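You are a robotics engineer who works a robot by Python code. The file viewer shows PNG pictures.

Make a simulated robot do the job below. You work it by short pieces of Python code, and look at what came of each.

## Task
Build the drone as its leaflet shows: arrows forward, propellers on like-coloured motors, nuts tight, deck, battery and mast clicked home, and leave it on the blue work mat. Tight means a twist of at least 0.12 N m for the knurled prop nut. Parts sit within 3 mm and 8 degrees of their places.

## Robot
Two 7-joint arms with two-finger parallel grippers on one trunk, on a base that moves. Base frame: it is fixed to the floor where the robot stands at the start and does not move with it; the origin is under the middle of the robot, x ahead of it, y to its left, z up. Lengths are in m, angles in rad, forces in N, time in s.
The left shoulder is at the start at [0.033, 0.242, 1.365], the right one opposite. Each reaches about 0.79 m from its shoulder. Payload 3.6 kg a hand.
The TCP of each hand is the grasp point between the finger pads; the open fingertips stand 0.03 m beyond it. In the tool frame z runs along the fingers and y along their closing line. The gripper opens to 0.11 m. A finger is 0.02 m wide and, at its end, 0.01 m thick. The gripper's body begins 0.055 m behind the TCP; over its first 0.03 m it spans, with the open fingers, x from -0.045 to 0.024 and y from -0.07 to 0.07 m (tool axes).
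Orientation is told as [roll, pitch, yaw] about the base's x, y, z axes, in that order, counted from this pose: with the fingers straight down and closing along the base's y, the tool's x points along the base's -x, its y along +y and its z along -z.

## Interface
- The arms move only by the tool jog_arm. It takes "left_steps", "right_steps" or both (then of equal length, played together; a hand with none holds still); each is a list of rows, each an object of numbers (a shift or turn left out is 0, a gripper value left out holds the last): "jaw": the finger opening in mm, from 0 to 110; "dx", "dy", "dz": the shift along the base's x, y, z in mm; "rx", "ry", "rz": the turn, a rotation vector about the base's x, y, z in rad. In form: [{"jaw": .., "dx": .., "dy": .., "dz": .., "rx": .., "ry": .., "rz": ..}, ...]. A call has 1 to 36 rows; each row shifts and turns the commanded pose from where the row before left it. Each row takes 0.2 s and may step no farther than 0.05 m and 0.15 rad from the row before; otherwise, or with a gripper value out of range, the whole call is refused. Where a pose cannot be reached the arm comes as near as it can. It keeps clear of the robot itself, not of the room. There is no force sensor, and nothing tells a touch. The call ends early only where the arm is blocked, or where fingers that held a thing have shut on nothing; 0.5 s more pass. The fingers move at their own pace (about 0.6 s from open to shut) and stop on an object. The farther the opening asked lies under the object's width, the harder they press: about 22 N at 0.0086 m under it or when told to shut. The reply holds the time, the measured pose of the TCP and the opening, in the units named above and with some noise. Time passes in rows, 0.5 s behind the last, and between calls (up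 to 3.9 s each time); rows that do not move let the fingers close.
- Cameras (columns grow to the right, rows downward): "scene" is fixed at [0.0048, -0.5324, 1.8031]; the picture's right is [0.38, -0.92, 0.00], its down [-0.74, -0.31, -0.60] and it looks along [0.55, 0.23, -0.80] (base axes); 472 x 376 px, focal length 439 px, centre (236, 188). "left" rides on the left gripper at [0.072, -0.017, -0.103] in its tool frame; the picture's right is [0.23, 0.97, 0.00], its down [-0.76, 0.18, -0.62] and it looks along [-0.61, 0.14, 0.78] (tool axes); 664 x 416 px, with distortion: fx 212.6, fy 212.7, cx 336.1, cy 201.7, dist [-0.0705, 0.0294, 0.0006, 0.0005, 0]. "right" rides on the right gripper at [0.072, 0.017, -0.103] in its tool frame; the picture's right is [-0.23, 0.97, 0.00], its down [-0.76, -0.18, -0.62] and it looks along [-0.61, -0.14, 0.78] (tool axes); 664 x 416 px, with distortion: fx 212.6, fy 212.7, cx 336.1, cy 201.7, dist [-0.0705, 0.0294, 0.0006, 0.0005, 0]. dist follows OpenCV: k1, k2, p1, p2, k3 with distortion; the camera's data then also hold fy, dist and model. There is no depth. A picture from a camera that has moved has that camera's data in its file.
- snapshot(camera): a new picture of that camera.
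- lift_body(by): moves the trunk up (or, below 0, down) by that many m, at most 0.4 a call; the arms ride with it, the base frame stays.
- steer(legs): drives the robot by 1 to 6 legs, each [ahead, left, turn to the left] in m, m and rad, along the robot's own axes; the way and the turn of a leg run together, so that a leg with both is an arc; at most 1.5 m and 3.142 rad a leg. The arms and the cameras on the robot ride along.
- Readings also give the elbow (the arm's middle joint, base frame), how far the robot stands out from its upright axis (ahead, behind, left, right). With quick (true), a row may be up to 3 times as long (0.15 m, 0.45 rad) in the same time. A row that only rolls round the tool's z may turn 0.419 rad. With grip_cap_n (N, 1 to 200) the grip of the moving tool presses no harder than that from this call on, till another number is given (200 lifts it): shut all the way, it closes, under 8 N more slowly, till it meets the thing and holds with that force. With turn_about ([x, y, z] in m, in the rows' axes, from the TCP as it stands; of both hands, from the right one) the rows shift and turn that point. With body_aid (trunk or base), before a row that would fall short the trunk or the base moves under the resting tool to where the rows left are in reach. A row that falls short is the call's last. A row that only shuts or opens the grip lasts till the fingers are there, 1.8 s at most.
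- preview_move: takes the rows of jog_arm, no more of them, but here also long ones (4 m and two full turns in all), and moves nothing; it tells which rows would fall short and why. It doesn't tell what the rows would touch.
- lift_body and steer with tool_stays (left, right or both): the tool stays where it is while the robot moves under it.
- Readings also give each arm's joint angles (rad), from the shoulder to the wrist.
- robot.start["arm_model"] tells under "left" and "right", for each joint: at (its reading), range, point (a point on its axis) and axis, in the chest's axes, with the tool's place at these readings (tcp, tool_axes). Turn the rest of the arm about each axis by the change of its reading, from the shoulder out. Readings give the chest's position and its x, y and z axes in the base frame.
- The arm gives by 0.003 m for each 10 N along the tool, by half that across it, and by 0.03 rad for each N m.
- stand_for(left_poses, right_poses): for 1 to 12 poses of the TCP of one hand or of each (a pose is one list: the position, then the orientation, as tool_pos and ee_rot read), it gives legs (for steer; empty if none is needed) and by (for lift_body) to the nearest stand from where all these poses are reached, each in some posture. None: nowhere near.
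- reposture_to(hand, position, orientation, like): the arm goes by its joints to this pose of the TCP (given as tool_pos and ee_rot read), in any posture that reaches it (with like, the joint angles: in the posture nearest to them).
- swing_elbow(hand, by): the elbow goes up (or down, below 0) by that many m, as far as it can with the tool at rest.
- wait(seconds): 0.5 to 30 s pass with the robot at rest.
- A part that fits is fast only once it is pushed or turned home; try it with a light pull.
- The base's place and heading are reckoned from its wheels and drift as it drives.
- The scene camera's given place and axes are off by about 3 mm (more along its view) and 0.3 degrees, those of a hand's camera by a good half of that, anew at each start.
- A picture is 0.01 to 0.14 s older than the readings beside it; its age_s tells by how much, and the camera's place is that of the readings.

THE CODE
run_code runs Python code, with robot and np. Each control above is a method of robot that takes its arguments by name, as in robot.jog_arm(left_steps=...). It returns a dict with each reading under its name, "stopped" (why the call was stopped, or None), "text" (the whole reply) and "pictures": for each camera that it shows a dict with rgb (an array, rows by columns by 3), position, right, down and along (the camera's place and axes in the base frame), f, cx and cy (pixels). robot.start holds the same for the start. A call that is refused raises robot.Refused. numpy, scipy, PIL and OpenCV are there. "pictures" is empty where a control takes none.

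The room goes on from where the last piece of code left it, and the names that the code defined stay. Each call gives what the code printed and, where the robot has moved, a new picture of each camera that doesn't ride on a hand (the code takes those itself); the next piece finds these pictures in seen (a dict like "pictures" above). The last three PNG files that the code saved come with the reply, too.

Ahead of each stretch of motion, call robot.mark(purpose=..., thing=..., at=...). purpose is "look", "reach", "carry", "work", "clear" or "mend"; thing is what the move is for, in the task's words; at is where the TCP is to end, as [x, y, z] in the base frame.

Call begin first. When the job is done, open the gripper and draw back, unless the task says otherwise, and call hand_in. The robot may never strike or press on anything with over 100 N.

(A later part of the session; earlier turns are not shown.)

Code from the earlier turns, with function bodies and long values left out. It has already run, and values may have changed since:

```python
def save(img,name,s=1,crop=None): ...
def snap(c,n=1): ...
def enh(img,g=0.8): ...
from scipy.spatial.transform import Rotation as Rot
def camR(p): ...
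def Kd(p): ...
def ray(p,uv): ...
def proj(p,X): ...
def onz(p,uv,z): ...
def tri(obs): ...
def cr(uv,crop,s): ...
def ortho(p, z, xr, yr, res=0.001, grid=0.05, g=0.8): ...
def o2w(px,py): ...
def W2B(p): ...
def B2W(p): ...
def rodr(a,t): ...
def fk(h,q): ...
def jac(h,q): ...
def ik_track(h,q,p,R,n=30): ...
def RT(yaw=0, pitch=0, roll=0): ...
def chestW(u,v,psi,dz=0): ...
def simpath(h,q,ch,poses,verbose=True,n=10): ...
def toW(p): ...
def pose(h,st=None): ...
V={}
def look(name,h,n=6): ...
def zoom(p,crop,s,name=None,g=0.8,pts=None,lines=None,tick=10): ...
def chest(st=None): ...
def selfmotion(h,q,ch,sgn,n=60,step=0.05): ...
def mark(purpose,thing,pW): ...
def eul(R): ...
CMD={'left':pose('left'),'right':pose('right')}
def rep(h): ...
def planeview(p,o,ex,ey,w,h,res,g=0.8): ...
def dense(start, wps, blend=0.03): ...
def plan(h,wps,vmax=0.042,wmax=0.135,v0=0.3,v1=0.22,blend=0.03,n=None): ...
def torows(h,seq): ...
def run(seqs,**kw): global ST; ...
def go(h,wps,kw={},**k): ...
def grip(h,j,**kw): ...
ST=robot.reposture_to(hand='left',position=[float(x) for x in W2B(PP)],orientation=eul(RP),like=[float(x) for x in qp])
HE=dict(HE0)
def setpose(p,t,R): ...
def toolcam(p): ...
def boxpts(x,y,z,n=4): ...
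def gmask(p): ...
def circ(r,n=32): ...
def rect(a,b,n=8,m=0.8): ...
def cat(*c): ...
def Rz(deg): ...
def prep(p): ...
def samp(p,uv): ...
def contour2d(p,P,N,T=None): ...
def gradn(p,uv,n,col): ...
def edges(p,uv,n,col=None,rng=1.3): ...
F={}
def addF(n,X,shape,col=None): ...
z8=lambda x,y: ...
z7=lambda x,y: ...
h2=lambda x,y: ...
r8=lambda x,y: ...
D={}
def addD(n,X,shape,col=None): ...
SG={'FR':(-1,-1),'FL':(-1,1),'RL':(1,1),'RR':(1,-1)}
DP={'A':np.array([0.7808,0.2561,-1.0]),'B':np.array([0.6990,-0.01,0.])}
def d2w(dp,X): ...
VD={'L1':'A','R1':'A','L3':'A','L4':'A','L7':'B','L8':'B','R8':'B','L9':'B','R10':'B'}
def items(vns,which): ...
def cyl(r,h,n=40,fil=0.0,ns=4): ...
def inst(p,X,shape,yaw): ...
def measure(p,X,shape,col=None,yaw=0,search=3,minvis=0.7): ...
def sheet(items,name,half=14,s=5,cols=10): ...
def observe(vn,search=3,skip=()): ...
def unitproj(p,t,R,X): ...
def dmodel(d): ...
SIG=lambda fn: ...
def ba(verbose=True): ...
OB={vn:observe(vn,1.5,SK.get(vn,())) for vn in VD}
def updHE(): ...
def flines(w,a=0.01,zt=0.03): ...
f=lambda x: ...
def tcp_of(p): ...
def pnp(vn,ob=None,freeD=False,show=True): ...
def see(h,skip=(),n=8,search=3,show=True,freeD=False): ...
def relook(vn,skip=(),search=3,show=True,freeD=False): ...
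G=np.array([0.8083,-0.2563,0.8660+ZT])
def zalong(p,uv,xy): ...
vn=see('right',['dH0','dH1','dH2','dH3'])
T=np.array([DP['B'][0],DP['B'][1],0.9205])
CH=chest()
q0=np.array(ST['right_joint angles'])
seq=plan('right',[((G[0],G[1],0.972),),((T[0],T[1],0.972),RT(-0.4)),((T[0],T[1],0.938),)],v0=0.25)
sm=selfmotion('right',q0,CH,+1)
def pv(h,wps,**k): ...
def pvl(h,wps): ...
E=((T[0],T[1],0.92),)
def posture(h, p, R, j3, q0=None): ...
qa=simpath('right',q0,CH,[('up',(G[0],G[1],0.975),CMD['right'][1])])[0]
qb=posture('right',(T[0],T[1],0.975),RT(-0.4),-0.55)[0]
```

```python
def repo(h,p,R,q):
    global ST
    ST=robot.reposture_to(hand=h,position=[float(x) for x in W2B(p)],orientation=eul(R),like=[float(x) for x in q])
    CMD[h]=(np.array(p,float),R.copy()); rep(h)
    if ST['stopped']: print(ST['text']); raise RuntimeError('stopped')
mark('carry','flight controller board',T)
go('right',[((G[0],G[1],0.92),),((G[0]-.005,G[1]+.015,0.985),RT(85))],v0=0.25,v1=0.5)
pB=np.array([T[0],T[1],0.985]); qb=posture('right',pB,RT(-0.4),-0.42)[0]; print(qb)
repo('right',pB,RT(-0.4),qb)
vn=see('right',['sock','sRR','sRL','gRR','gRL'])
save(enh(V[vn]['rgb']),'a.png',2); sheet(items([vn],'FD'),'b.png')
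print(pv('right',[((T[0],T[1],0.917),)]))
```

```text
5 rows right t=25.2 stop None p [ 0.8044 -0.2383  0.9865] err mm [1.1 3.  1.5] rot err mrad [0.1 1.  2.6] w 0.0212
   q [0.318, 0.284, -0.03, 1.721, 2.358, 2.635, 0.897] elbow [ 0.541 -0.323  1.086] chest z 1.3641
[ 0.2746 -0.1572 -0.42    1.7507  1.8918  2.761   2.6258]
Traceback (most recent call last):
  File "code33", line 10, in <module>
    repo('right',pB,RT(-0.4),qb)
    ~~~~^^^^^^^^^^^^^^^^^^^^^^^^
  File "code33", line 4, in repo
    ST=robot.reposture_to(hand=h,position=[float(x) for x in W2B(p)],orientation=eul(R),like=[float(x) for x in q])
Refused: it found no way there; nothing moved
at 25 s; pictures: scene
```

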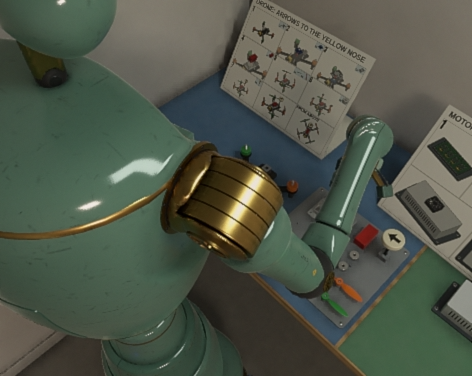

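```python
vn=see('right',['dH0','dH1','dH2','dH3'])
save(enh(V[vn]['rgb']),'a.png',2)
print(pv('right',[((T[0],T[1],0.975),RT(-0.4)),((T[0],T[1],0.917),)]))
CH=chest(); q0=np.array(ST['right_joint angles'])
sm=selfmotion('right',q0,CH,+1)
for i,(q,el) in enumerate(sm):
    if i%4==0 or i==len(sm)-1:
        print(i,q.round(2),el.round(3)); simpath('right',q,CH,[('hi',(T[0],T[1],0.975),RT(-0.4)),('lo',(T[0],T[1],0.92),RT(-0.4))])
```

```text
R13 d [ 0.3  0.4 -0.6 -0.  -0.1 -0.1] sd [0.5  0.41 0.66] {'nutA': 1.1, 'nutB': 1.3, 'pG1': 0.3, 'pO1': 0.0}
  tcp [ 0.8049 -0.2415  0.9861] vis-cmd [ 1.6 -0.2  1.1] [0.6 0.2 3.9] 
(15, "right hand would fall short: row 13 (row 13: the arm would meet the robot's body; short by 0.016 m and 0.017 rad; another posture of the arm reaches the last pose; with body_aid the robot looks for a place from which the rows are in reach)")
0 [ 0.32  0.3  -0.05  1.72  2.39  2.62  0.93] [ 0.543 -0.325  1.085]
hi       err 0.0000 [ 0.19 -0.36 -0.23  1.73  1.78  2.56  2.55] elbow [ 0.454 -0.134  1.082] max v -0.134
lo       err 0.0000 [ 0.15 -0.37 -0.18  1.59  2.01  2.21  2.78] elbow [ 0.443 -0.136  1.08 ] max v -0.135
4 [ 0.32  0.36 -0.11  1.72  2.52  2.56  1.04] [ 0.547 -0.341  1.091]
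hi       err 0.0000 [ 0.2  -0.34 -0.26  1.73  1.79  2.58  2.56] elbow [ 0.458 -0.14   1.08 ] max v -0.140
lo       err 0.0000 [ 0.15 -0.35 -0.19  1.59  2.03  2.22  2.79] elbow [ 0.445 -0.14   1.078] max v -0.140
8 [ 0.33  0.42 -0.17  1.72  2.64  2.5   1.15] [ 0.552 -0.357  1.098]
hi       err 0.0000 [ 0.22 -0.27 -0.31  1.73  1.85  2.62  2.6 ] elbow [ 0.468 -0.156  1.075] max v -0.156
lo       err 0.0000 [ 0.16 -0.32 -0.23  1.59  2.06  2.24  2.82] elbow [ 0.45  -0.149  1.075] max v -0.149
12 [ 0.35  0.48 -0.23  1.72  2.76  2.44  1.27] [ 0.557 -0.372  1.107]
hi       err 0.0000 [ 0.25 -0.19 -0.38  1.73  1.93  2.66  2.67] elbow [ 0.482 -0.175  1.072] max v -0.175
lo       err 0.0000 [ 0.18 -0.27 -0.28  1.59  2.1   2.26  2.86] elbow [ 0.457 -0.16   1.072] max v -0.160
15 [ 0.36  0.53 -0.28  1.72  2.86  2.38  1.35] [ 0.561 -0.382  1.114]
hi       err 0.0000 [ 0.27 -0.13 -0.44  1.73  2.    2.67  2.73] elbow [ 0.494 -0.189  1.071] max v -0.189
lo       err 0.0000 [ 0.19 -0.23 -0.32  1.59  2.14  2.28  2.89] elbow [ 0.463 -0.169  1.07 ] max v -0.169
at 25 s; pictures: scene, a.png
```

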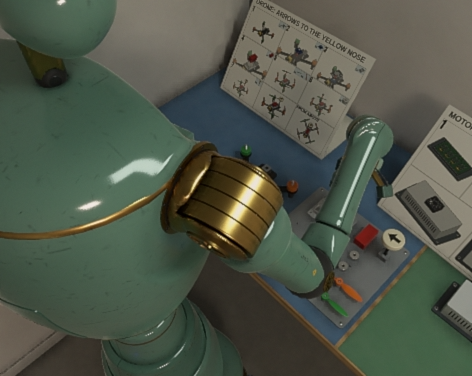

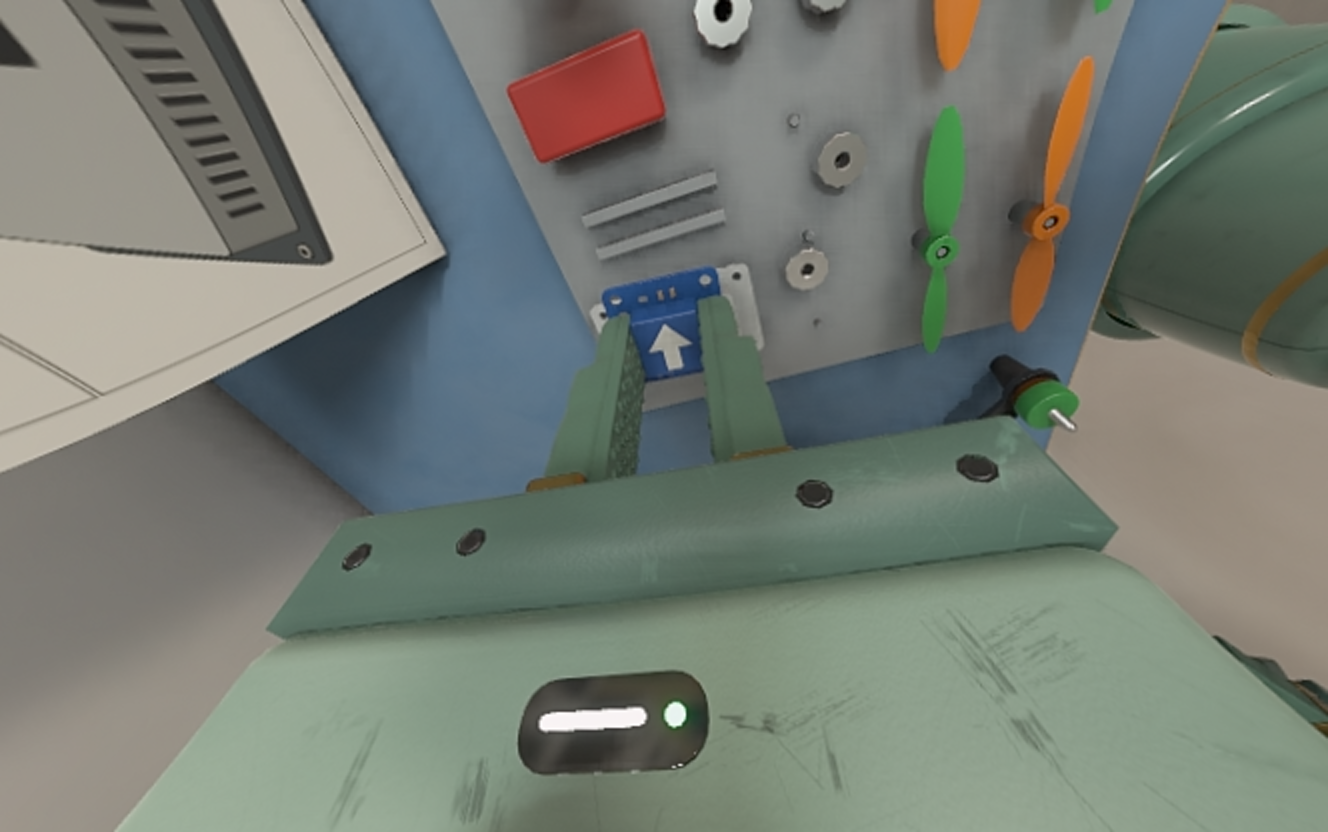

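```python
ST=robot.swing_elbow(hand='right',by=0.022); rep('right')
print(pv('right',[((T[0],T[1],0.975),RT(-0.4)),((T[0],T[1],0.917),)]))
for nm,p,y in [('RL',(.787,.074),135),('FL',(.617,.075),45),('FL',(.617,.075),225),('FR',(.617,-.095),135),('RR',(.787,-.095),45)]:
    print(nm,y,pv('right',[(p+(0.975,),RT(y)),(p+(0.93,),)]))
```

```text
right t=26.0 stop None p [ 0.8047 -0.2382  0.9862] err mm [1.4 3.1 1.2] rot err mrad [-1.8  2.2  4.6] w 0.0212
   q [0.34, 0.456, -0.202, 1.717, 2.707, 2.464, 1.215] elbow [ 0.554 -0.363  1.107] chest z 1.3645
(15, "right hand would fall short: row 12 (row 12: the arm would meet the robot's body; short by 0.01 m and 0.07 rad; another posture of the arm reaches the last pose; with body_aid the robot looks for a place from which the rows are in reach)")
RL 135 (11, 'every row is in reach')
FL 45 (13, "right hand would fall short: row 10 (row 10: the arm would meet the robot's body; short by 0.007 m and 0.017 rad; another posture of the arm reaches the last pose; with body_aid the robot looks for a place from which the rows are in reach)")
FL 225 (22, 'every row is in reach')
FR 135 (10, 'every row is in reach')
RR 45 (9, 'every row is in reach')
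at 26 s; pictures: scene
```

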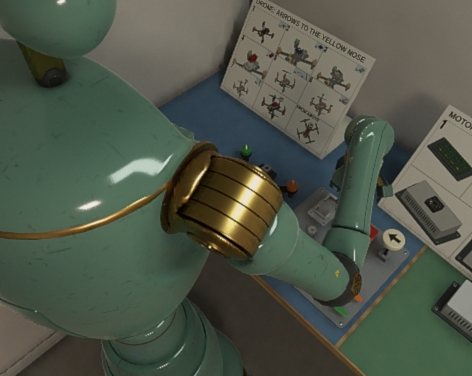

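```python
def okp(wps): return 'every row' in pvl('right',wps)
for yaw,z in [(0,0.975),(0,0.93),(45,0.975),(90,0.975)]:
    print('yaw',yaw,'z',z)
    for u_ in [0.78,0.74,0.70,0.66,0.62]:
        print('  ',u_,''.join('o' if okp([((u_,v_,z),RT(yaw))]) else 'x' for v_ in [0.08,0.05,0.02,-0.01,-0.04,-0.07,-0.10]))
```

```text
yaw 0 z 0.975
   0.78 xxxoooo
   0.74 xxxoooo
   0.7 xxxoooo
   0.66 xxxxooo
   0.62 xxxoooo
yaw 0 z 0.93
   0.78 xxxxooo
   0.74 xxxxxoo
   0.7 xxxxxoo
   0.66 xxxxxxo
   0.62 xxxxxox
yaw 45 z 0.975
   0.78 xoooooo
   0.74 xoooooo
   0.7 xoooooo
   0.66 xoooooo
   0.62 xoooooo
yaw 90 z 0.975
   0.78 ooooooo
   0.74 ooooooo
   0.7 ooooooo
   0.66 ooooooo
   0.62 ooooooo
at 26 s; pictures: scene
```

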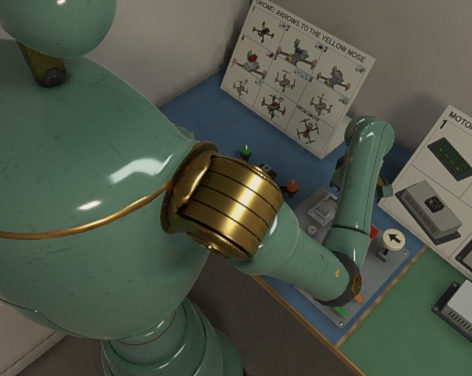

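```python
H=(T[0],T[1],0.97)
print(pv('right',[(H,RT(80)),((T[0],T[1],0.935),RT(-0.4)),((T[0],T[1],0.918),)]))
print(pv('right',[(H,RT(45)),((T[0],T[1],0.935),RT(-0.4)),((T[0],T[1],0.918),)]))
print(pv('right',[(H,RT(80)),((T[0],T[1],0.935),),((T[0],T[1],0.935),RT(-0.4)),((T[0],T[1],0.918),)]))
seq=plan('right',[(H,RT(70)),((T[0],T[1],0.935),)])
seq+=[(seq[-1][0],RT(y),None) for y in [50,28,8,-0.4]]+[(np.array([T[0],T[1],z]),RT(-0.4),None) for z in [0.932,0.929,0.926,0.923,0.92,0.918]]
print(len(seq),robot.preview_move(right_steps=torows('right',seq)[0])['text'])
for y in [10,20,30,40]: print(y,pv('right',[(H,RT(y)),((T[0],T[1],0.918),)]))
```

```text
(20, "right hand would fall short: row 20 (row 20: the arm would meet the robot's body; short by 0.008 m and 0.0 rad; another posture of the arm reaches the last pose; with body_aid the robot looks for a place from which the rows are in reach)")
(15, "right hand would fall short: row 15 (row 15: the arm would meet the robot's body; short by 0.008 m and 0.0 rad; another posture of the arm reaches the last pose; with body_aid the robot looks for a place from which the rows are in reach)")
(21, "right hand would fall short: row 21 (row 21: the arm would meet the robot's body; short by 0.008 m and 0.0 rad; another posture of the arm reaches the last pose; with body_aid the robot looks for a place from which the rows are in reach)")
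20 right hand would fall short: row 19, 20 (row 19: the arm would meet the robot's body; short by 0.006 m and 0.0 rad; another posture of the arm reaches the last pose; with body_aid the robot looks for a place from which the rows are in reach)
10 (14, "right hand would fall short: row 12 (row 12: the arm would meet the robot's body; short by 0.022 m and 0.035 rad; another posture of the arm reaches the last pose; with body_aid the robot looks for a place from which the rows are in reach)")
20 (13, "right hand would fall short: row 11 (row 11: the arm would meet the robot's body; short by 0.012 m and 0.017 rad; another posture of the arm reaches the last pose; with body_aid the robot looks for a place from which the rows are in reach)")
30 (11, "right hand would fall short: row 10 (row 10: the arm would meet the robot's body; short by 0.021 m and 0.0 rad; another posture of the arm reaches the last pose; with body_aid the robot looks for a place from which the rows are in reach)")
40 (10, 'every row is in reach')
at 26 s; pictures: scene
```

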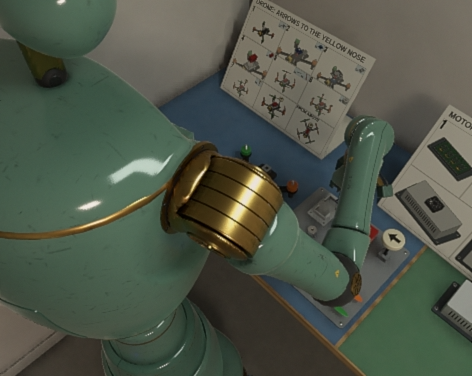

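```python
BX=B2W(np.r_[ST['robot x, y, heading'][:2],0])
def pvs(wps,dpsi,du=0,dv=0,pre=(),**k):
    Ri=Rz(-dpsi); tr=lambda p:BX+Ri@(np.array(p,float)-BX-[du,dv,0])
    keep=CMD['right']; seq=[(keep[0],keep[1],None)]+[(np.array(p,float),R,None) for p,R in pre]
    CMD['right']=seq[-1][:2]
    try: seq+=plan('right',wps,**k)
    finally: CMD['right']=keep
    seq=[(tr(p),Ri@R,None) for p,R,j in seq][:36]
    t=robot.preview_move(right_steps=torows('right',seq)[0])['text']
    return 'ok' if 'every row' in t else 'X(%d: '%len(seq)+t[29:85]+')'
def dn(p,z): return [(p+(z+0.008,),),((p[0]+.04,p[1],z+.004),),(p+(z,),)]
for c in [(0,0,0),(8,0,0),(12,0,0),(10,0,0.02),(14,-0.02,0.02)]:
    print(c)
    print('  fc',pvs([(H,RT(-0.4))]+dn((T[0],T[1]),0.917),*c))
    print('  fc late',pvs([(H,RT(30)),((T[0],T[1],0.94),RT(-0.4))]+dn((T[0],T[1]),0.917),*c))
    for nm,a,b,y in [('G2>FR',(.623,-.341),(.617,-.095),135),('O2>RR',(.672,-.342),(.787,-.095),45),('O1>FL',(.623,-.2),(.617,.075),45),('G1>RL',(.674,-.2),(.787,.075),135)]:
        print('  ',nm,pvs([(a+(.895,),),(a+(.965,),),(b+(.965,),RT(y))]+dn(b,0.928),*c,pre=[(a+(.965,),RT(90))]))
    for nm,b in [('FL',(.617,.075)),('RL',(.787,.075)),('FR',(.617,-.095))]:
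        print('   nut',nm,pvs([(b+(.94,),RT(170)),(b+(.938,),RT(50))],*c,pre=[(b+(.96,),RT(190)),(b+(.942,),RT(290))],wmax=0.4))
    print('   mast',pvs([((.806,-.374,.96),),((.806,-.374,1.0),),((.78,-.01,1.035),RT(180)),((.78,-.01,.99),)],*c,pre=[((.806,-.374,1.0),RT(90))]))
```

```text
(0, 0, 0)
  fc X(17: row 13 (row 13: the arm would meet the robot's body; sho)
  fc late X(17: row 14 (row 14: the arm would meet the robot's body; sho)
   G2>FR ok
   O2>RR ok
   O1>FL X(16: row 12 (row 12: the arm would meet the robot's body; sho)
   G1>RL ok
   nut FL ok
   nut RL ok
   nut FR ok
   mast ok
(8, 0, 0)
  fc X(17: row 14 (row 14: the arm would meet the robot's body; sho)
  fc late X(17: row 13 (row 13: the arm would meet the robot's body; sho)
   G2>FR ok
   O2>RR ok
   O1>FL X(16: row 13 (row 13: the arm would meet the robot's body; sho)
   G1>RL ok
   nut FL ok
   nut RL ok
   nut FR ok
   mast ok
(12, 0, 0)
  fc X(17: row 14 (row 14: the arm would meet the robot's body; sho)
  fc late X(17: row 14 (row 14: the arm would meet the robot's body; sho)
   G2>FR ok
   O2>RR ok
   O1>FL X(16: row 13 (row 13: the arm would meet the robot's body; sho)
   G1>RL ok
   nut FL ok
   nut RL ok
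   nut FR ok
   mast ok
(10, 0, 0.02)
  fc X(17: row 14 (row 14: the arm would meet the robot's body; sho)
  fc late X(17: row 14 (row 14: the arm would meet the robot's body; sho)
   G2>FR ok
   O2>RR ok
   O1>FL X(16: row 13 (row 13: the arm would meet the robot's body; sho)
   G1>RL ok
   nut FL ok
   nut RL ok
   nut FR ok
   mast ok
(14, -0.02, 0.02)
  fc X(17: row 14 (row 14: the arm would meet the robot's body; sho)
  fc late X(17: row 14 (row 14: the arm would meet the robot's body; sho)
   G2>FR ok
   O2>RR ok
   O1>FL X(16: row 13 (row 13: the arm would meet the robot's body; sho)
   G1>RL ok
   nut FL ok
   nut RL ok
   nut FR ok
   mast ok
at 26 s; pictures: scene
```

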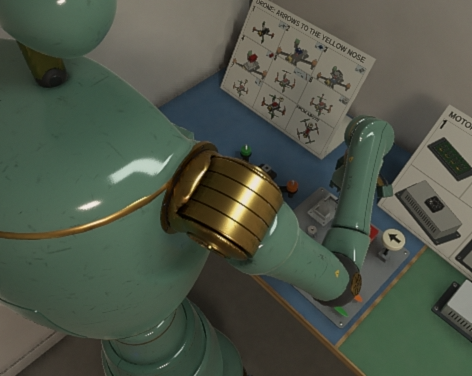

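```python
def pvz(wps,dz,pre=(),**k):
    keep=CMD['right']; seq=[(np.array(p,float),R,None) for p,R in pre]
    CMD['right']=seq[-1][:2] if seq else (keep[0]+[0,0,dz],keep[1])
    try: seq+=plan('right',wps,**k)
    finally: CMD['right']=keep
    seq=[(p-[0,0,dz],R,None) for p,R,j in seq][:36]
    t=robot.preview_move(right_steps=torows('right',seq)[0])['text']
    return 'ok' if 'every row' in t else 'X(%d: '%len(seq)+t[29:105]+')'
c2=(T[0],T[1])
for dz in [0,-0.02,-0.035]:
    print(dz)
    for y in [85,60,40]:
        print('  fc',y,pvz([(c2+(0.962,),RT(y)),(c2+(0.935,),RT(-0.4)),(c2+(0.917,),),(c2+(0.95,),)],dz,blend=0.001),
          '| pure roll',pvz([(c2+(0.962,),RT(y)),(c2+(0.935,),),(c2+(0.935,),RT(-0.4)),(c2+(0.917,),),(c2+(0.95,),)],dz,blend=0.001))
    for nm,a,b,y0,y in [('G2>FR',(.623,-.341),(.617,-.095),90,135),('O2>RR',(.672,-.342),(.787,-.095),270,225),('O1>FL',(.623,-.2),(.617,.075),270,225),('G1>RL',(.674,-.2),(.787,.075),90,135)]:
        print('  ',nm,pvz([(a+(.895,),),(a+(.965,),),(b+(.965,),RT(y))]+dn(b,0.928),dz,pre=[(a+(.965,),RT(90+(y0-90)/2)),(a+(.965,),RT(y0))]))
    print('   mast',pvz([((.806,-.374,.96),),((.806,-.374,1.0),),((.78,-.01,1.035),RT(180)),((.78,-.01,.99),)],dz,pre=[((.806,-.374,1.0),RT(90))]))
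```

```text
0
  fc 85 X(21: row 19 (row 19: the arm would meet the robot's body; short by 0.004 m and 0.) | pure roll X(22: row 20 (row 20: the arm would meet the robot's body; short by 0.004 m and 0.)
  fc 60 X(18: row 16 (row 16: the arm would meet the robot's body; short by 0.005 m and 0.) | pure roll X(19: row 17 (row 17: the arm would meet the robot's body; short by 0.005 m and 0.)
  fc 40 X(15: row 13 (row 13: the arm would meet the robot's body; short by 0.005 m and 0.) | pure roll X(16: row 14 (row 14: the arm would meet the robot's body; short by 0.004 m and 0.)
   G2>FR ok
   O2>RR ok
   O1>FL X(16: row 13 (row 13: the arm would meet the robot's body; short by 0.019 m and 0.)
   G1>RL ok
   mast ok
-0.02
  fc 85 ok | pure roll ok
  fc 60 ok | pure roll ok
  fc 40 X(15: row 13 (row 13: the arm would meet the robot's body; short by 0.016 m and 0.) | pure roll ok
   G2>FR ok
   O2>RR ok
   O1>FL X(16: row 13 (row 13: the arm would meet the robot's body; short by 0.01 m and 0.0)
   G1>RL ok
   mast ok
-0.035
  fc 85 ok | pure roll ok
  fc 60 ok | pure roll ok
  fc 40 X(15: row 13 (row 13: the arm would meet the robot's body; short by 0.016 m and 0.) | pure roll ok
   G2>FR ok
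   O2>RR ok
   O1>FL ok
   G1>RL ok
   mast ok
at 26 s; pictures: scene
```

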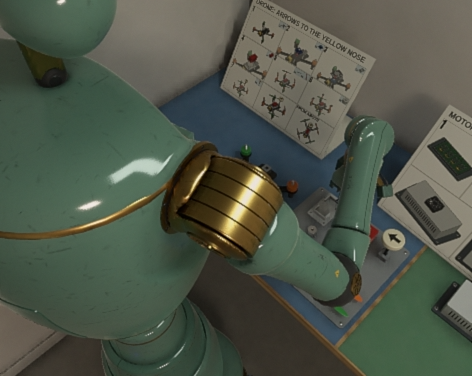

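```python
mark('carry','flight controller board',T)
zb={h:pose(h)[0] for h in CMD}
ST=robot.lift_body(by=-0.033)
for h in CMD:
    print(h,'moved',pose(h)[0]-zb[h]); CMD[h]=(CMD[h][0]+[0,0,-0.033],CMD[h][1]); rep(h)
CH=chest()
print(pv('right',[(c2+(0.965,),RT(75)),(c2+(0.936,),RT(-0.4)),(c2+(0.917,),)],blend=0.001))
go('right',[(c2+(0.965,),RT(75))],v1=0.35)
va=see('right',['gFR','gFL','gRR','gRL','sFL','sRL','dH0','dH3'])
save(enh(V[va]['rgb']),'a.png',2); sheet(items([va],'FD'),'b.png')
```

```text
left moved [-0.0007 -0.0009 -0.0211]
left t=27.1 stop the arm was blocked; the commanded pose is now the measured one p [0.541  0.1474 0.9433] err mm [ 0.2 -1.8 11.3] rot err mrad [3.3 5.3 4.9] w 0.0695
   q [-0.386, 0.738, -0.463, 2.126, 1.272, -0.501, -0.754] elbow [0.169 0.379 1.116] chest z 1.3443
right moved [-0.0012 -0.003  -0.0238]
right t=27.1 stop the arm was blocked; the commanded pose is now the measured one p [ 0.8035 -0.2412  0.9624] err mm [ 0.2  0.1 10.4] rot err mrad [13.3  2.9  3.6] w 0.0212
   q [0.312, 0.243, 0.017, 1.73, 2.297, 2.656, 0.829] elbow [ 0.542 -0.311  1.06 ] chest z 1.3443
(19, 'every row is in reach')
9 rows right t=29.3 stop None p [ 0.7039 -0.0093  0.9765] err mm [ 2.1  1.2 11.5] rot err mrad [9.  2.8 8.2] w 0.0212
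   q [0.36, -0.038, -0.536, 1.775, 2.011, 2.85, 1.391] elbow [ 0.529 -0.209  1.054] chest z 1.3439
R14 d [-1.  -0.7 -0.4 -0.4 -0.  -0.3] sd [0.21 0.2  0.17] {'dH2': 0.1, 'sFR': 0.2, 'bFL': 0.1, 'bRR': 0.6, 'sRR': 0.5, 'sock': 0.5}
  tcp [ 0.7037 -0.0107  0.9748] vis-cmd [ 1.9 -0.2  9.8] [ 7.2  0.7 10.2]
at 29 s; pictures: scene, a.png, b.png
```

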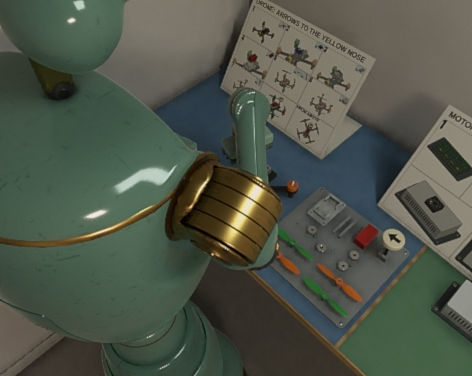

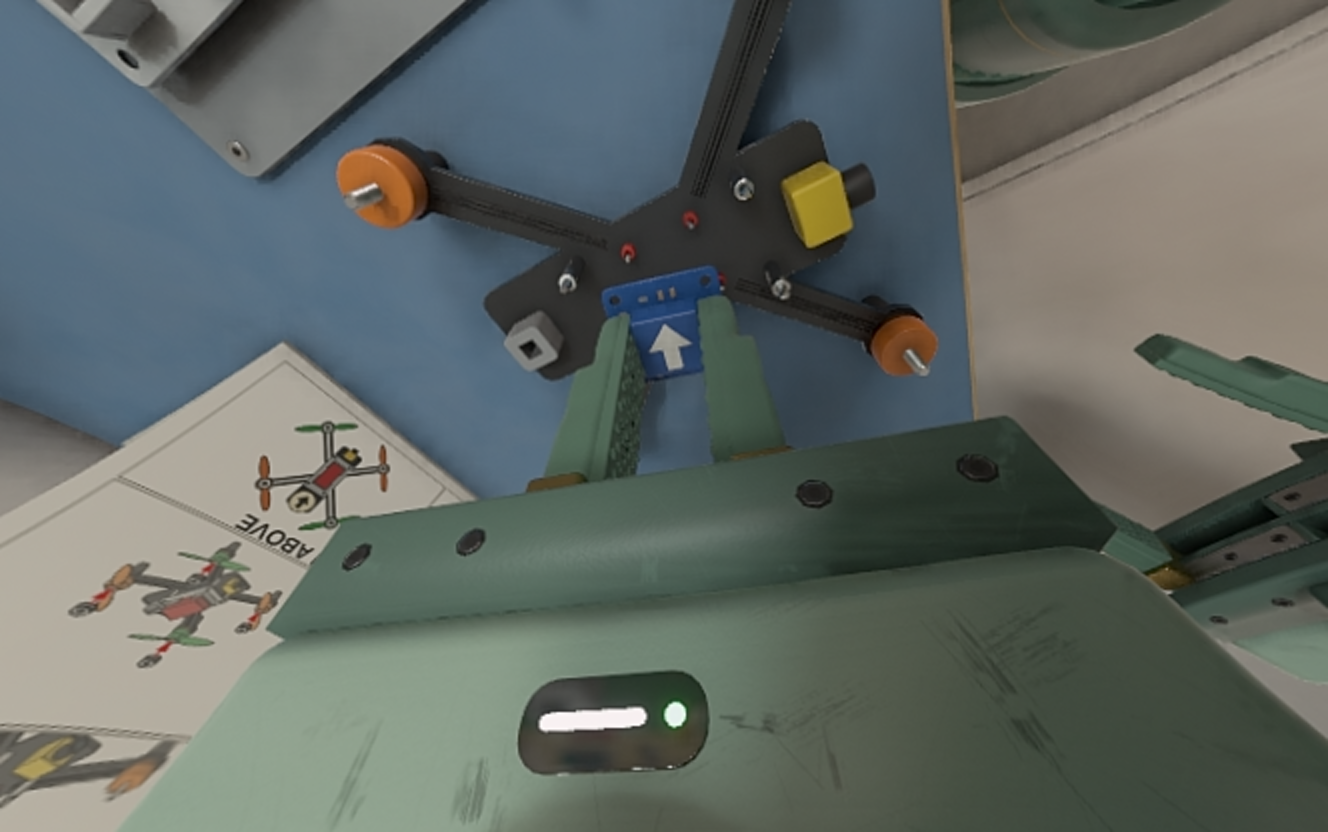

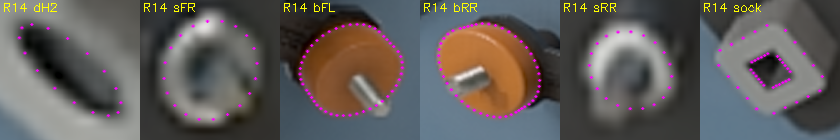

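```python
print(ST['text'])
rep('left')
CH=chest(); ql=np.array(ST['left_joint angles'])
sm=selfmotion('left',ql,CH,-1)
for i,(q,el) in enumerate(sm):
    if i%4==0: print(i,q.round(2),el.round(3))
```

```text
time_s: 29.3
left_tool_pos: [0.555, -0.0792, 0.9413]
left_ee_rot: [-0.005, -1.076, -1.186]
left_width: 0.0695
left_joint angles: [-0.386, 0.737, -0.463, 2.124, 1.272, -0.503, -0.754]
left_elbow: [0.3038, 0.2784, 1.1131]
right_tool_pos: [0.6418, -0.2892, 0.9765]
right_ee_rot: [0.005, -0.008, 0.907]
right_width: 0.0212
right_joint angles: [0.36, -0.038, -0.536, 1.775, 2.011, 2.85, 1.391]
right_elbow: [0.4016, -0.4028, 1.0539]
right joints allow a turn about the tool's z of: [1.571, -5.061]
trunk travel left (down, up): [-0.457, 0.306]
robot x, y, heading: [0.2761, -0.1645, -0.149]
stands out: [0.441, 0.326, 0.518, 0.303]
chest position: [0.2914, -0.1665, 1.3439]
chest axes: [[0.9874, -0.152, -0.0436], [0.1521, 0.9884, 0.0004], [0.043, -0.0071, 0.999]]
left t=29.3 stop None p [0.5405 0.1487 0.9413] err mm [-0.2 -0.6  9.3] rot err mrad [2.6 6.  5.1] w 0.0695
   q [-0.386, 0.737, -0.463, 2.124, 1.272, -0.503, -0.754] elbow [0.168 0.376 1.113] chest z 1.3439
0 [-0.4   0.72 -0.44  2.12  1.29 -0.53 -0.77] [0.163 0.371 1.112]
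4 [-0.45  0.62 -0.34  2.12  1.34 -0.65 -0.83] [0.152 0.346 1.102]
8 [-0.49  0.52 -0.25  2.12  1.39 -0.77 -0.87] [0.143 0.317 1.092]
12 [-0.51  0.41 -0.17  2.12  1.42 -0.91 -0.9 ] [0.137 0.285 1.083]
16 [-0.53  0.29 -0.09  2.12  1.44 -1.04 -0.93] [0.135 0.252 1.076]
20 [-0.54  0.17 -0.01  2.12  1.46 -1.18 -0.94] [0.138 0.218 1.07 ]
24 [-0.53  0.06  0.06  2.12  1.48 -1.32 -0.96] [0.146 0.184 1.066]
28 [-0.52 -0.06  0.14  2.12  1.49 -1.46 -0.97] [0.158 0.152 1.064]
32 [-0.5  -0.18  0.22  2.12  1.51 -1.6  -0.98] [0.173 0.121 1.065]
36 [-0.47 -0.29  0.3   2.12  1.52 -1.74 -0.99] [0.192 0.093 1.067]
40 [-0.43 -0.4   0.39  2.12  1.53 -1.88 -1.  ] [0.215 0.068 1.071]
at 29 s; pictures: none, as the robot has not moved
```

```python
mark('mend','left elbow near the wall',pose('left')[0])
ST=robot.swing_elbow(hand='left',by=-0.03); rep('left'); rep('right'); print(ST['stands out'],ST['robot x, y, heading'])
va=see('right',['gFL','gRL','sRL','dH0','dH3'])
vl=see('left',list(F)+['bRR','sock']+['g'+k for k in SG]+['s'+k for k in SG])
relook('R13',['dH1','dH2','dH3']); relook('R11',['fcH1','fcH2','dH0','dH1','dH2','dH3'])
sheet(items([va,vl,'R13'],'FD'),'b.png'); save(zoom(vl,(260,70,420,190),7)[::-1,::-1],'c.png')
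zoom('R13',(290,125,375,200),12,'a.png')
```

```text
left t=30.3 stop None p [0.5401 0.1485 0.9409] err mm [-0.7 -0.8  8.9] rot err mrad [2.6 6.  3.1] w 0.0695
   q [-0.496, 0.476, -0.222, 2.121, 1.4, -0.822, -0.885] elbow [0.141 0.305 1.09 ] chest z 1.3444
right t=30.3 stop None p [ 0.7033 -0.0086  0.9756] err mm [ 1.5  1.9 10.6] rot err mrad [ 8.1  3.  -0.8] w 0.0212
   q [0.356, -0.04, -0.532, 1.778, 2.005, 2.85, 1.396] elbow [ 0.524 -0.21   1.057] chest z 1.3444
[0.441, 0.326, 0.45, 0.302] [0.2761, -0.1644, -0.151]
R15 d [-0.6 -1.1 -0.2 -0.   0.1  0.1] sd [0.18 0.18 0.18] {'dH2': 0.3, 'gFR': 0.1, 'sFR': 0.1, 'bFL': 0.3, 'sFL': 0.1, 'gRR': 0.3, 'bRR': 0.2, 'sRR': 0.1, 'sock': 0.3}
  tcp [ 0.7029 -0.0095  0.9746] vis-cmd [1.  0.9 9.6] [6.1 1.3 1.5] 
L11 d [ 0.7  0.9 -0.4  0.1  0.   0.2] sd [0.85 0.74 0.3 ] {'bFL': 0.0}
  tcp [0.5402 0.1487 0.939 ] vis-cmd [-0.6 -0.6  7. ] [3.3 6.  1.9] 
R13 d [-0.9  0.7 -0.7  0.  -0.  -0. ] sd [0.26 0.3  0.58] {'nutA': 0.0, 'nutB': 0.1, 'pG1': 1.6, 'pO1': 1.2, 'dH0': 0.1}
  tcp [ 0.8038 -0.2411  0.9859] vis-cmd [0.5 0.2 0.9] [0.6 0.3 4. ] 
R11 d [-2.  -0.6 -0.5 -0.4 -0.2 -0.6] sd [0.14 0.14 0.25] {'nutB': 0.3, 'nutD': 0.1, 'pO1': 0.1}
  tcp [ 0.8081 -0.2563  0.893 ] vis-cmd [-0.2  0.  -0.8] [-2.2 -0.1 -1.6]
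at 30 s; pictures: scene, b.png, c.png, a.png
```

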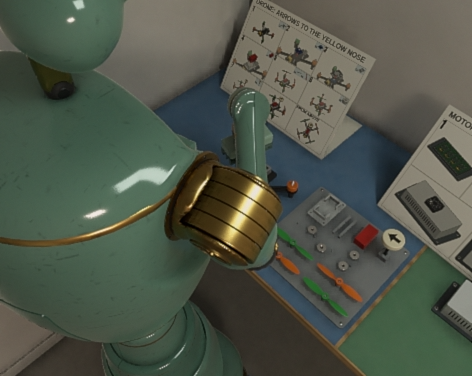

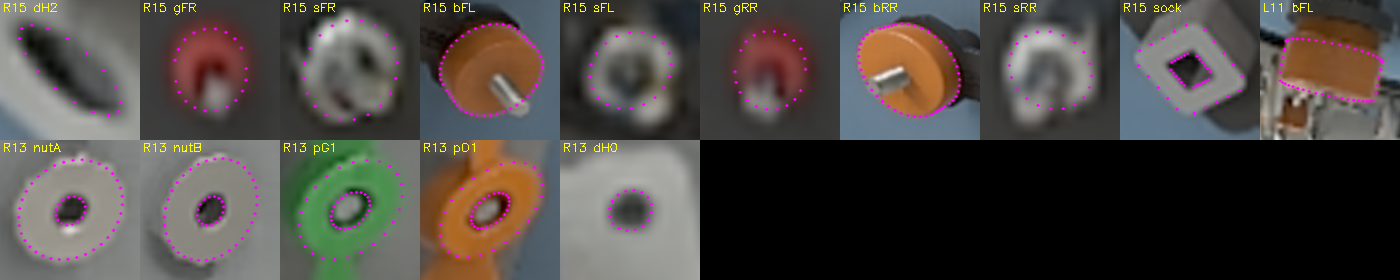

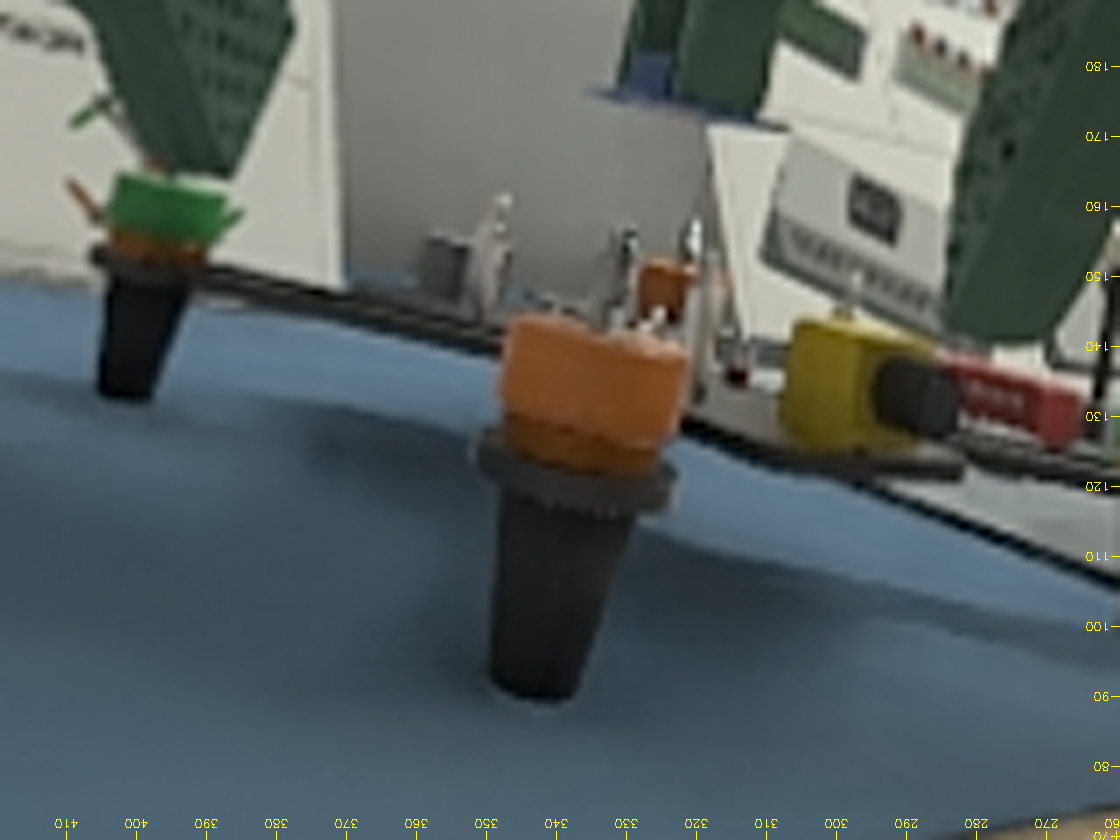

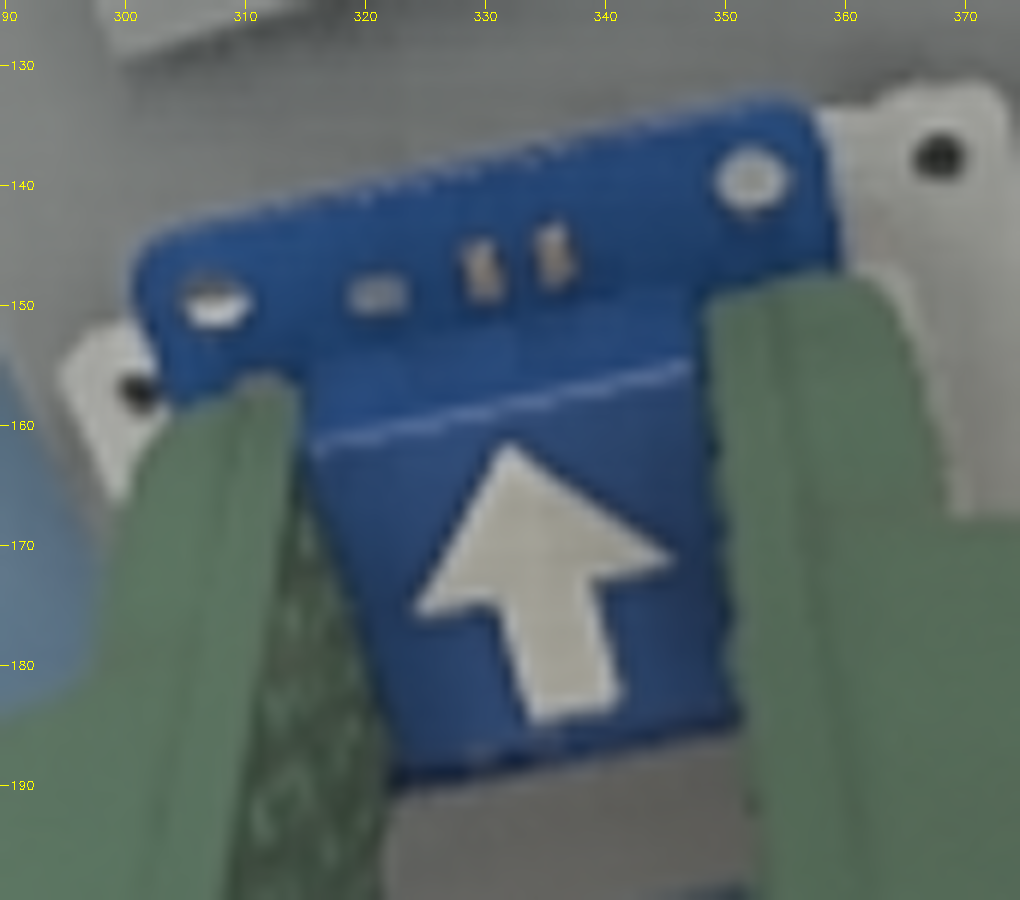

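```python
def rebase(vn,rot=True):
    p=V[vn]; t,R=tcp_of(p); CMD[p['hand']]=(t,R if rot else CMD[p['hand']][1])
for v in ['R13','R15']: pass
OB.pop('R12'); OB.pop('R14'); OB['R15'].pop('dH2')
ba(); updHE(); print(HE['right'][0])
rebase(va); rebase(vl)
tc=toolcam(V['R13']); zt=tcp_of(V['R11'])[0][2]-(F['fcH0']['X'][2]-0.0008)
hh=onz(tc,[(352.2,139.5),(307.5,149.7)],zt); print('holes in tool',hh*1000, np.linalg.norm(hh[0]-hh[1]))
c2=tuple(DP['B'][:2])
go('right',[(c2+(0.934,),RT(DP['B'][2]))])
va=see('right',['gFL','gRL','gFR','gRR','sRL','sRR','sock'])
save(enh(V[va]['rgb']),'a.png',2); sheet(items([va],'FD'),'b.png')
print(pv('right',[(c2+(0.918,),)]))
```

```text
L1 d [-0.4 -0.2 -0.2 -0.3  0.3 -0.3] n 12 med 0.17 {'fcH0': 0.6}
R1 d [ 0.1  0.   0.5 -0.1 -0.3  0.1] n 11 med 0.13 {}
L3 d [ 0.7  0.4 -0.9  0.3  0.1 -0.4] n 10 med 0.19 {}
L4 d [-0.4  0.   0.1  0.  -0.1  0.5] n 5 med 0.17 {}
L7 d [ 0.1 -0.  -0.4  0.6  0.1 -0.7] n 8 med 0.13 {}
L8 d [ 0.5  0.3  1.7 -0.4 -0.6  0.8] n 19 med 0.17 {'gFR': 0.7}
R8 d [ 0.4 -0.8  0.1 -0.2 -0.2  0.5] n 13 med 0.08 {}
R10 d [ 0.2  0.5 -0.1  0.2  0.2 -0.1] n 10 med 0.08 {'pG1': 1.1}
R11 d [-1.  -0.4 -0.1 -0.3 -0.1 -0. ] n 3 med 0.07 {}
R13 d [-0.1  0.8 -0.7  0.  -0.3 -0.3] n 5 med 0.13 {'pG1': 1.3, 'pO1': 0.7}
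R15 d [-0.  -0.7  0.   0.2  0.4 -0.1] n 8 med 0.14 {}
{'left': array([-1.57,  1.84, -1.58, -1.4 , -1.1 ,  0.73]), 'right': array([-1.85,  0.19,  1.56,  0.75, -3.  , -1.04])}
{'arm': 0.0851, 'zb': 0.9021, 'zg': 0.8896, 'sx': 0.039, 'sy': 0.0214, 'zs': 0.9084, 'kx': 0.0781, 'zk': 0.9007}
{'A': array([ 0.784 ,  0.2584, -1.1977]), 'B': array([ 0.7022, -0.0098, -0.3605])}
{'nutA': array([ 0.7393, -0.2074,  0.868 ]), 'nutB': array([ 0.7167, -0.2554,  0.8679]), 'nutC': array([ 0.715 , -0.3211,  0.868 ]), 'nutD': array([ 0.7567, -0.3227,  0.868 ]), 'pG1': array([ 0.6744, -0.2011,  0.8767]), 'pO1': array([ 0.6236, -0.2002,  0.8767]), 'pO2': array([ 0.6725, -0.3415,  0.8767]), 'pG2': array([ 0.6231, -0.3408,  0.8767]), 'fcH0': array([ 0.7933, -0.2709,  0.8639]), 'dH0': array([ 0.776 , -0.214 ,  0.8651]), 'fcH1': array([ 0.7938, -0.2405,  0.8638]), 'dH1': array([ 0.7766, -0.1712,  0.8652]), 'fcH2': array([ 0.8246, -0.2409,  0.8638]), 'dH2': array([ 0.8556, -0.1718,  0.8652]), 'fcH3': array([ 0.8241, -0.2713,  0.8638]), 'dH3': array([ 0.8551, -0.2147,  0.8651]), 'fcBlk': array([ 0.8086, -0.2561,  0.8741])}
[ 0.0702  0.0172 -0.1014]
holes in tool [[ 15.0908  15.1478  30.2537]
 [ 14.8896 -15.1777  30.2537]] 0.030326129450355285
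13 rows right t=34.0 stop None p [ 0.7016 -0.0101  0.9338] err mm [-0.6 -0.2 -0.2] rot err mrad [-0.  -6.   1.4] w 0.0212
   q [0.26, -0.115, -0.456, 1.696, 2.136, 2.513, 2.875] elbow [ 0.49  -0.193  1.046] chest z 1.3441
R16 d [ 0.1  1.4 -0.4  0.4 -0.4  1. ] sd [0.18 0.17 0.27] {'nutA': 0.2, 'nutB': 0.0, 'nutC': 0.1, 'nutD': 0.1, 'pG1': 0.3, 'pO1': 2.1, 'dH0': 0.3, 'dH1': 0.4, 'bFR': 1.2, 'sFR': 0.6, 'sFL': 0.3}
  tcp [ 0.702  -0.009   0.9328] vis-cmd [-0.2  0.9 -1.2] [ 0.3 -5.2  3.8] 
(2, 'every row is in reach')
at 34 s; pictures: scene, a.png, b.png
```

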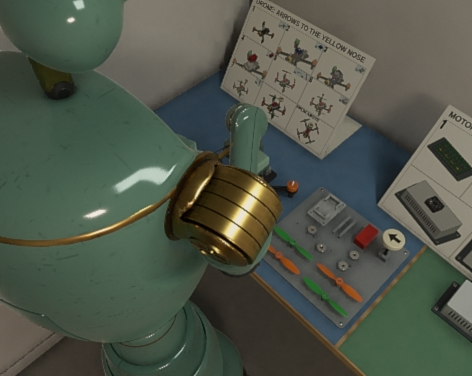

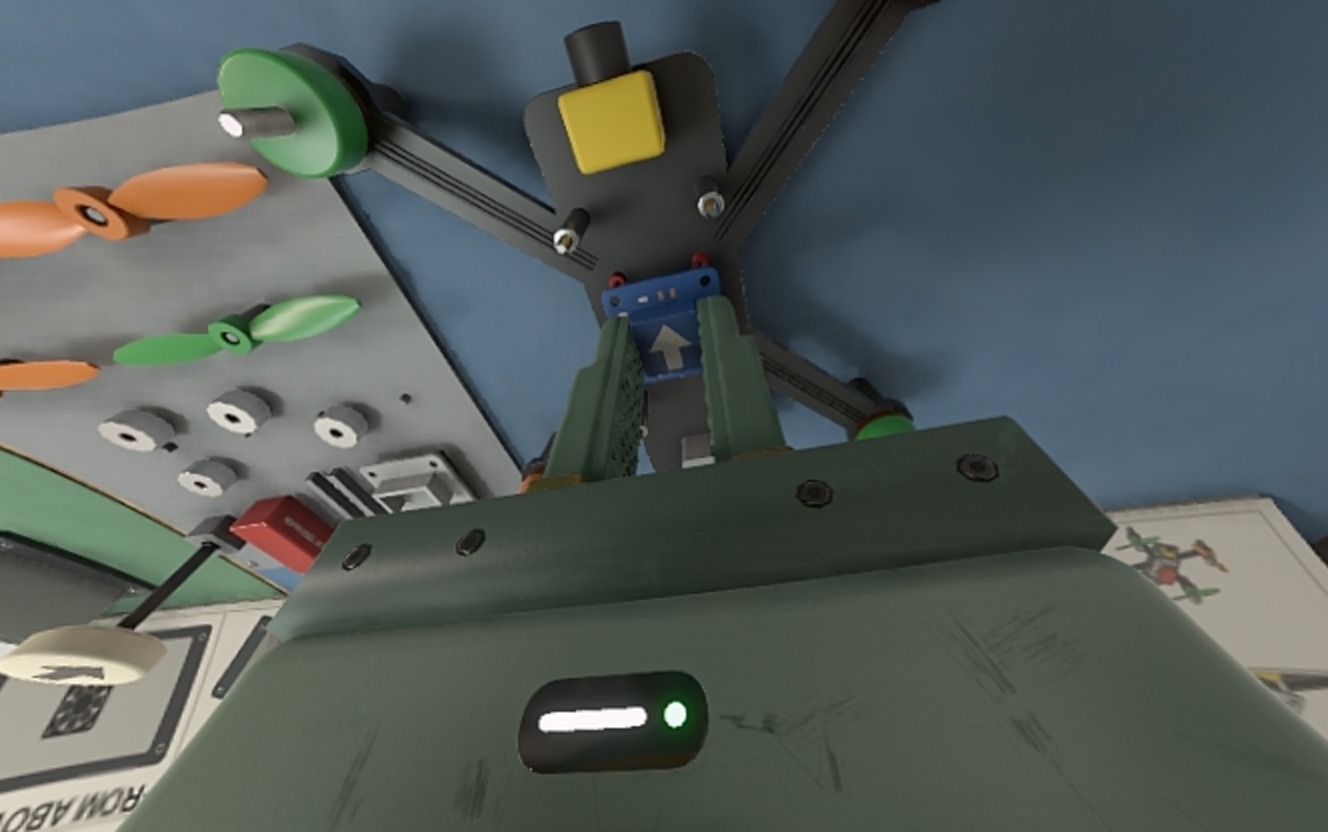

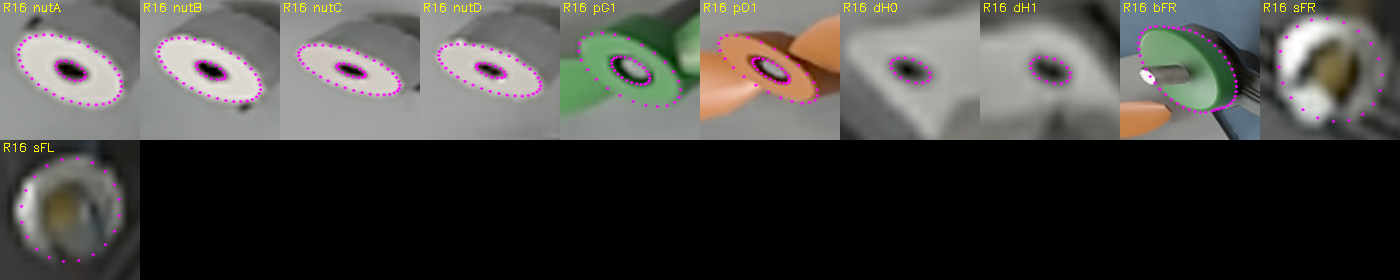

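```python
P_,N_=circ(0.003,28)
for n in ['pG1','pO1','pO2','pG2']:
    F[n]['shape']=cat(circ(0.008,28),(P_,-N_)); F[n]['col']=(0,1,-.3) if 'G' in n else (1,.3,-.3)
for vn in OB:
    for n in ['pG1','pO1','pO2','pG2']:
        m=measure(V[vn],F[n]['X'],F[n]['shape'],F[n]['col'],0,2.5)
        if m is not None and m[1]>0.3: OB[vn][n]=m
        else: OB[vn].pop(n,None)
for h_ in [0.009,0.010,0.011,0.012]:
    print(h_,[(vn,n,round(measure(V[vn],d2w(DP[VD[vn]],D[n]['X']),cyl(0.014,h_,40,0.001),D[n]['col'],0,2.5)[1],2)) for vn,n in [('R16','bFR'),('L4','bFL'),('L7','bFL'),('R8','bFL'),('R8','bFR'),('L11','bFL'),('L8','bRL')]])
ba(); updHE(); print(HE['right'][0])
pins=[[d2w(DP['B'],D['g'+k]['X']*[1,1,0]+[0,0,z]) for z in (0.8896,0.897)] for k in ('FR','FL')]+[d2w(DP['B'],D['g'+k]['X'])+circ(0.003)[0] for k in ('FR','FL')]
zoom(va,(270,80,380,165),11,'a.png',0.6,lines=pins)
X=d2w(DP['B'],D['bFR']['X']); zoom(va,(95,10,210,105),9,'c.png',0.6,pts=inst(V[va],X,D['bFR']['shape'],0)[0],lines=[[X,X+[0,0,.0165]]])
sheet([i for i in items(OB,'F') if i[1][0]=='p'],'b.png')
t,R=tcp_of(V[va]); print(t,'holes',t+hh@R.T,'pins',[d2w(DP['B'],D['g'+k]['X']) for k in ('FL','FR')])
```

```text
0.009 [('R16', 'bFR', np.float64(0.38)), ('L4', 'bFL', np.float64(0.52)), ('L7', 'bFL', np.float64(0.5)), ('R8', 'bFL', np.float64(0.51)), ('R8', 'bFR', np.float64(0.43)), ('L11', 'bFL', np.float64(0.54)), ('L8', 'bRL', np.float64(0.47))]
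0.01 [('R16', 'bFR', np.float64(0.36)), ('L4', 'bFL', np.float64(0.3)), ('L7', 'bFL', np.float64(0.44)), ('R8', 'bFL', np.float64(0.49)), ('R8', 'bFR', np.float64(0.51)), ('L11', 'bFL', np.float64(0.54)), ('L8', 'bRL', np.float64(0.56))]
0.011 [('R16', 'bFR', np.float64(0.36)), ('L4', 'bFL', np.float64(0.57)), ('L7', 'bFL', np.float64(0.54)), ('R8', 'bFL', np.float64(0.66)), ('R8', 'bFR', np.float64(0.56)), ('L11', 'bFL', np.float64(0.58)), ('L8', 'bRL', np.float64(0.65))]
0.012 [('R16', 'bFR', np.float64(0.44)), ('L4', 'bFL', np.float64(0.78)), ('L7', 'bFL', np.float64(0.83)), ('R8', 'bFL', np.float64(0.8)), ('R8', 'bFR', np.float64(0.56)), ('L11', 'bFL', np.float64(0.63)), ('L8', 'bRL', np.float64(0.72))]
L1 d [-0.3 -0.4  0.2 -0.3  0.1  0.2] n 12 med 0.13 {'fcH0': 0.6}
R1 d [-0.1 -0.6  0.3 -0.3 -0.2  0.1] n 11 med 0.09 {}
L3 d [ 0.7  0.3 -0.8  0.2  0.1 -0.4] n 10 med 0.19 {}
L4 d [-0.4  0.   0.  -0.1 -0.2  0.5] n 5 med 0.11 {}
L7 d [ 0.1 -0.3 -0.4 -0.1 -0.  -1.1] n 8 med 0.12 {}
L8 d [ 0.7 -0.   1.8 -0.5 -0.5  0.4] n 19 med 0.18 {'gFR': 0.6}
R8 d [ 0.2 -1.5 -0.1 -0.4 -0.2  0.8] n 13 med 0.09 {}
R10 d [-0.1  0.9 -0.1  0.2  0.3 -0.7] n 10 med 0.10 {}
R11 d [-1.4 -0.2 -0.1 -0.3 -0.1 -0.8] n 3 med 0.07 {}
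R13 d [-0.3  1.3 -1.1  0.  -0.2 -0.7] n 5 med 0.12 {}
R15 d [ 0.4 -0.6  0.2  0.2  0.3 -0.1] n 8 med 0.13 {}
L11 d [ 1.1  0.1 -0.5  0.8  0.   1. ] n 4 med 0.38 {'pO2': 0.6, 'pG2': 2.6}
R16 d [-0.4  0.9  0.5  0.7  0.   1.2] n 11 med 0.11 {'sFL': 0.9}
{'left': array([-1.14,  2.11, -1.2 , -2.18,  0.43,  2.19]), 'right': array([-1.67,  0.99,  1.97, -0.43, -1.82,  0.64])}
{'arm': 0.0852, 'zb': 0.9016, 'zg': 0.889, 'sx': 0.039, 'sy': 0.0215, 'zs': 0.9079, 'kx': 0.0782, 'zk': 0.9}
{'A': array([ 0.7834,  0.2587, -1.2979]), 'B': array([ 0.7017, -0.0098, -0.4636])}
{'nutA': array([ 0.7382, -0.2074,  0.8676]), 'nutB': array([ 0.7156, -0.2553,  0.8676]), 'nutC': array([ 0.7137, -0.321 ,  0.8676]), 'nutD': array([ 0.7554, -0.3227,  0.8676]), 'pG1': array([ 0.673 , -0.2006,  0.8766]), 'pO1': array([ 0.623 , -0.2002,  0.8767]), 'pO2': array([ 0.6715, -0.3408,  0.8766]), 'pG2': array([ 0.6217, -0.3403,  0.8766]), 'fcH0': array([ 0.7921, -0.271 ,  0.8633]), 'dH0': array([ 0.7749, -0.2141,  0.8646]), 'fcH1': array([ 0.7927, -0.2406,  0.8633]), 'dH1': array([ 0.7755, -0.1712,  0.8646]), 'fcH2': array([ 0.8235, -0.2411,  0.8633]), 'dH2': array([ 0.8544, -0.172 ,  0.8646]), 'fcH3': array([ 0.8229, -0.2715,  0.8633]), 'dH3': array([ 0.8538, -0.215 ,  0.8646]), 'fcBlk': array([ 0.8074, -0.2562,  0.8735])}
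[ 0.0703  0.018  -0.101 ]
[ 0.7014 -0.0094  0.9336] holes [[ 0.6865  0.0058  0.9033]
 [ 0.6867 -0.0246  0.9033]] pins [array([0.6866, 0.0055, 0.889 ]), array([ 0.6863, -0.025 ,  0.889 ])]
at 34 s; pictures: a.png, c.png, b.png
```

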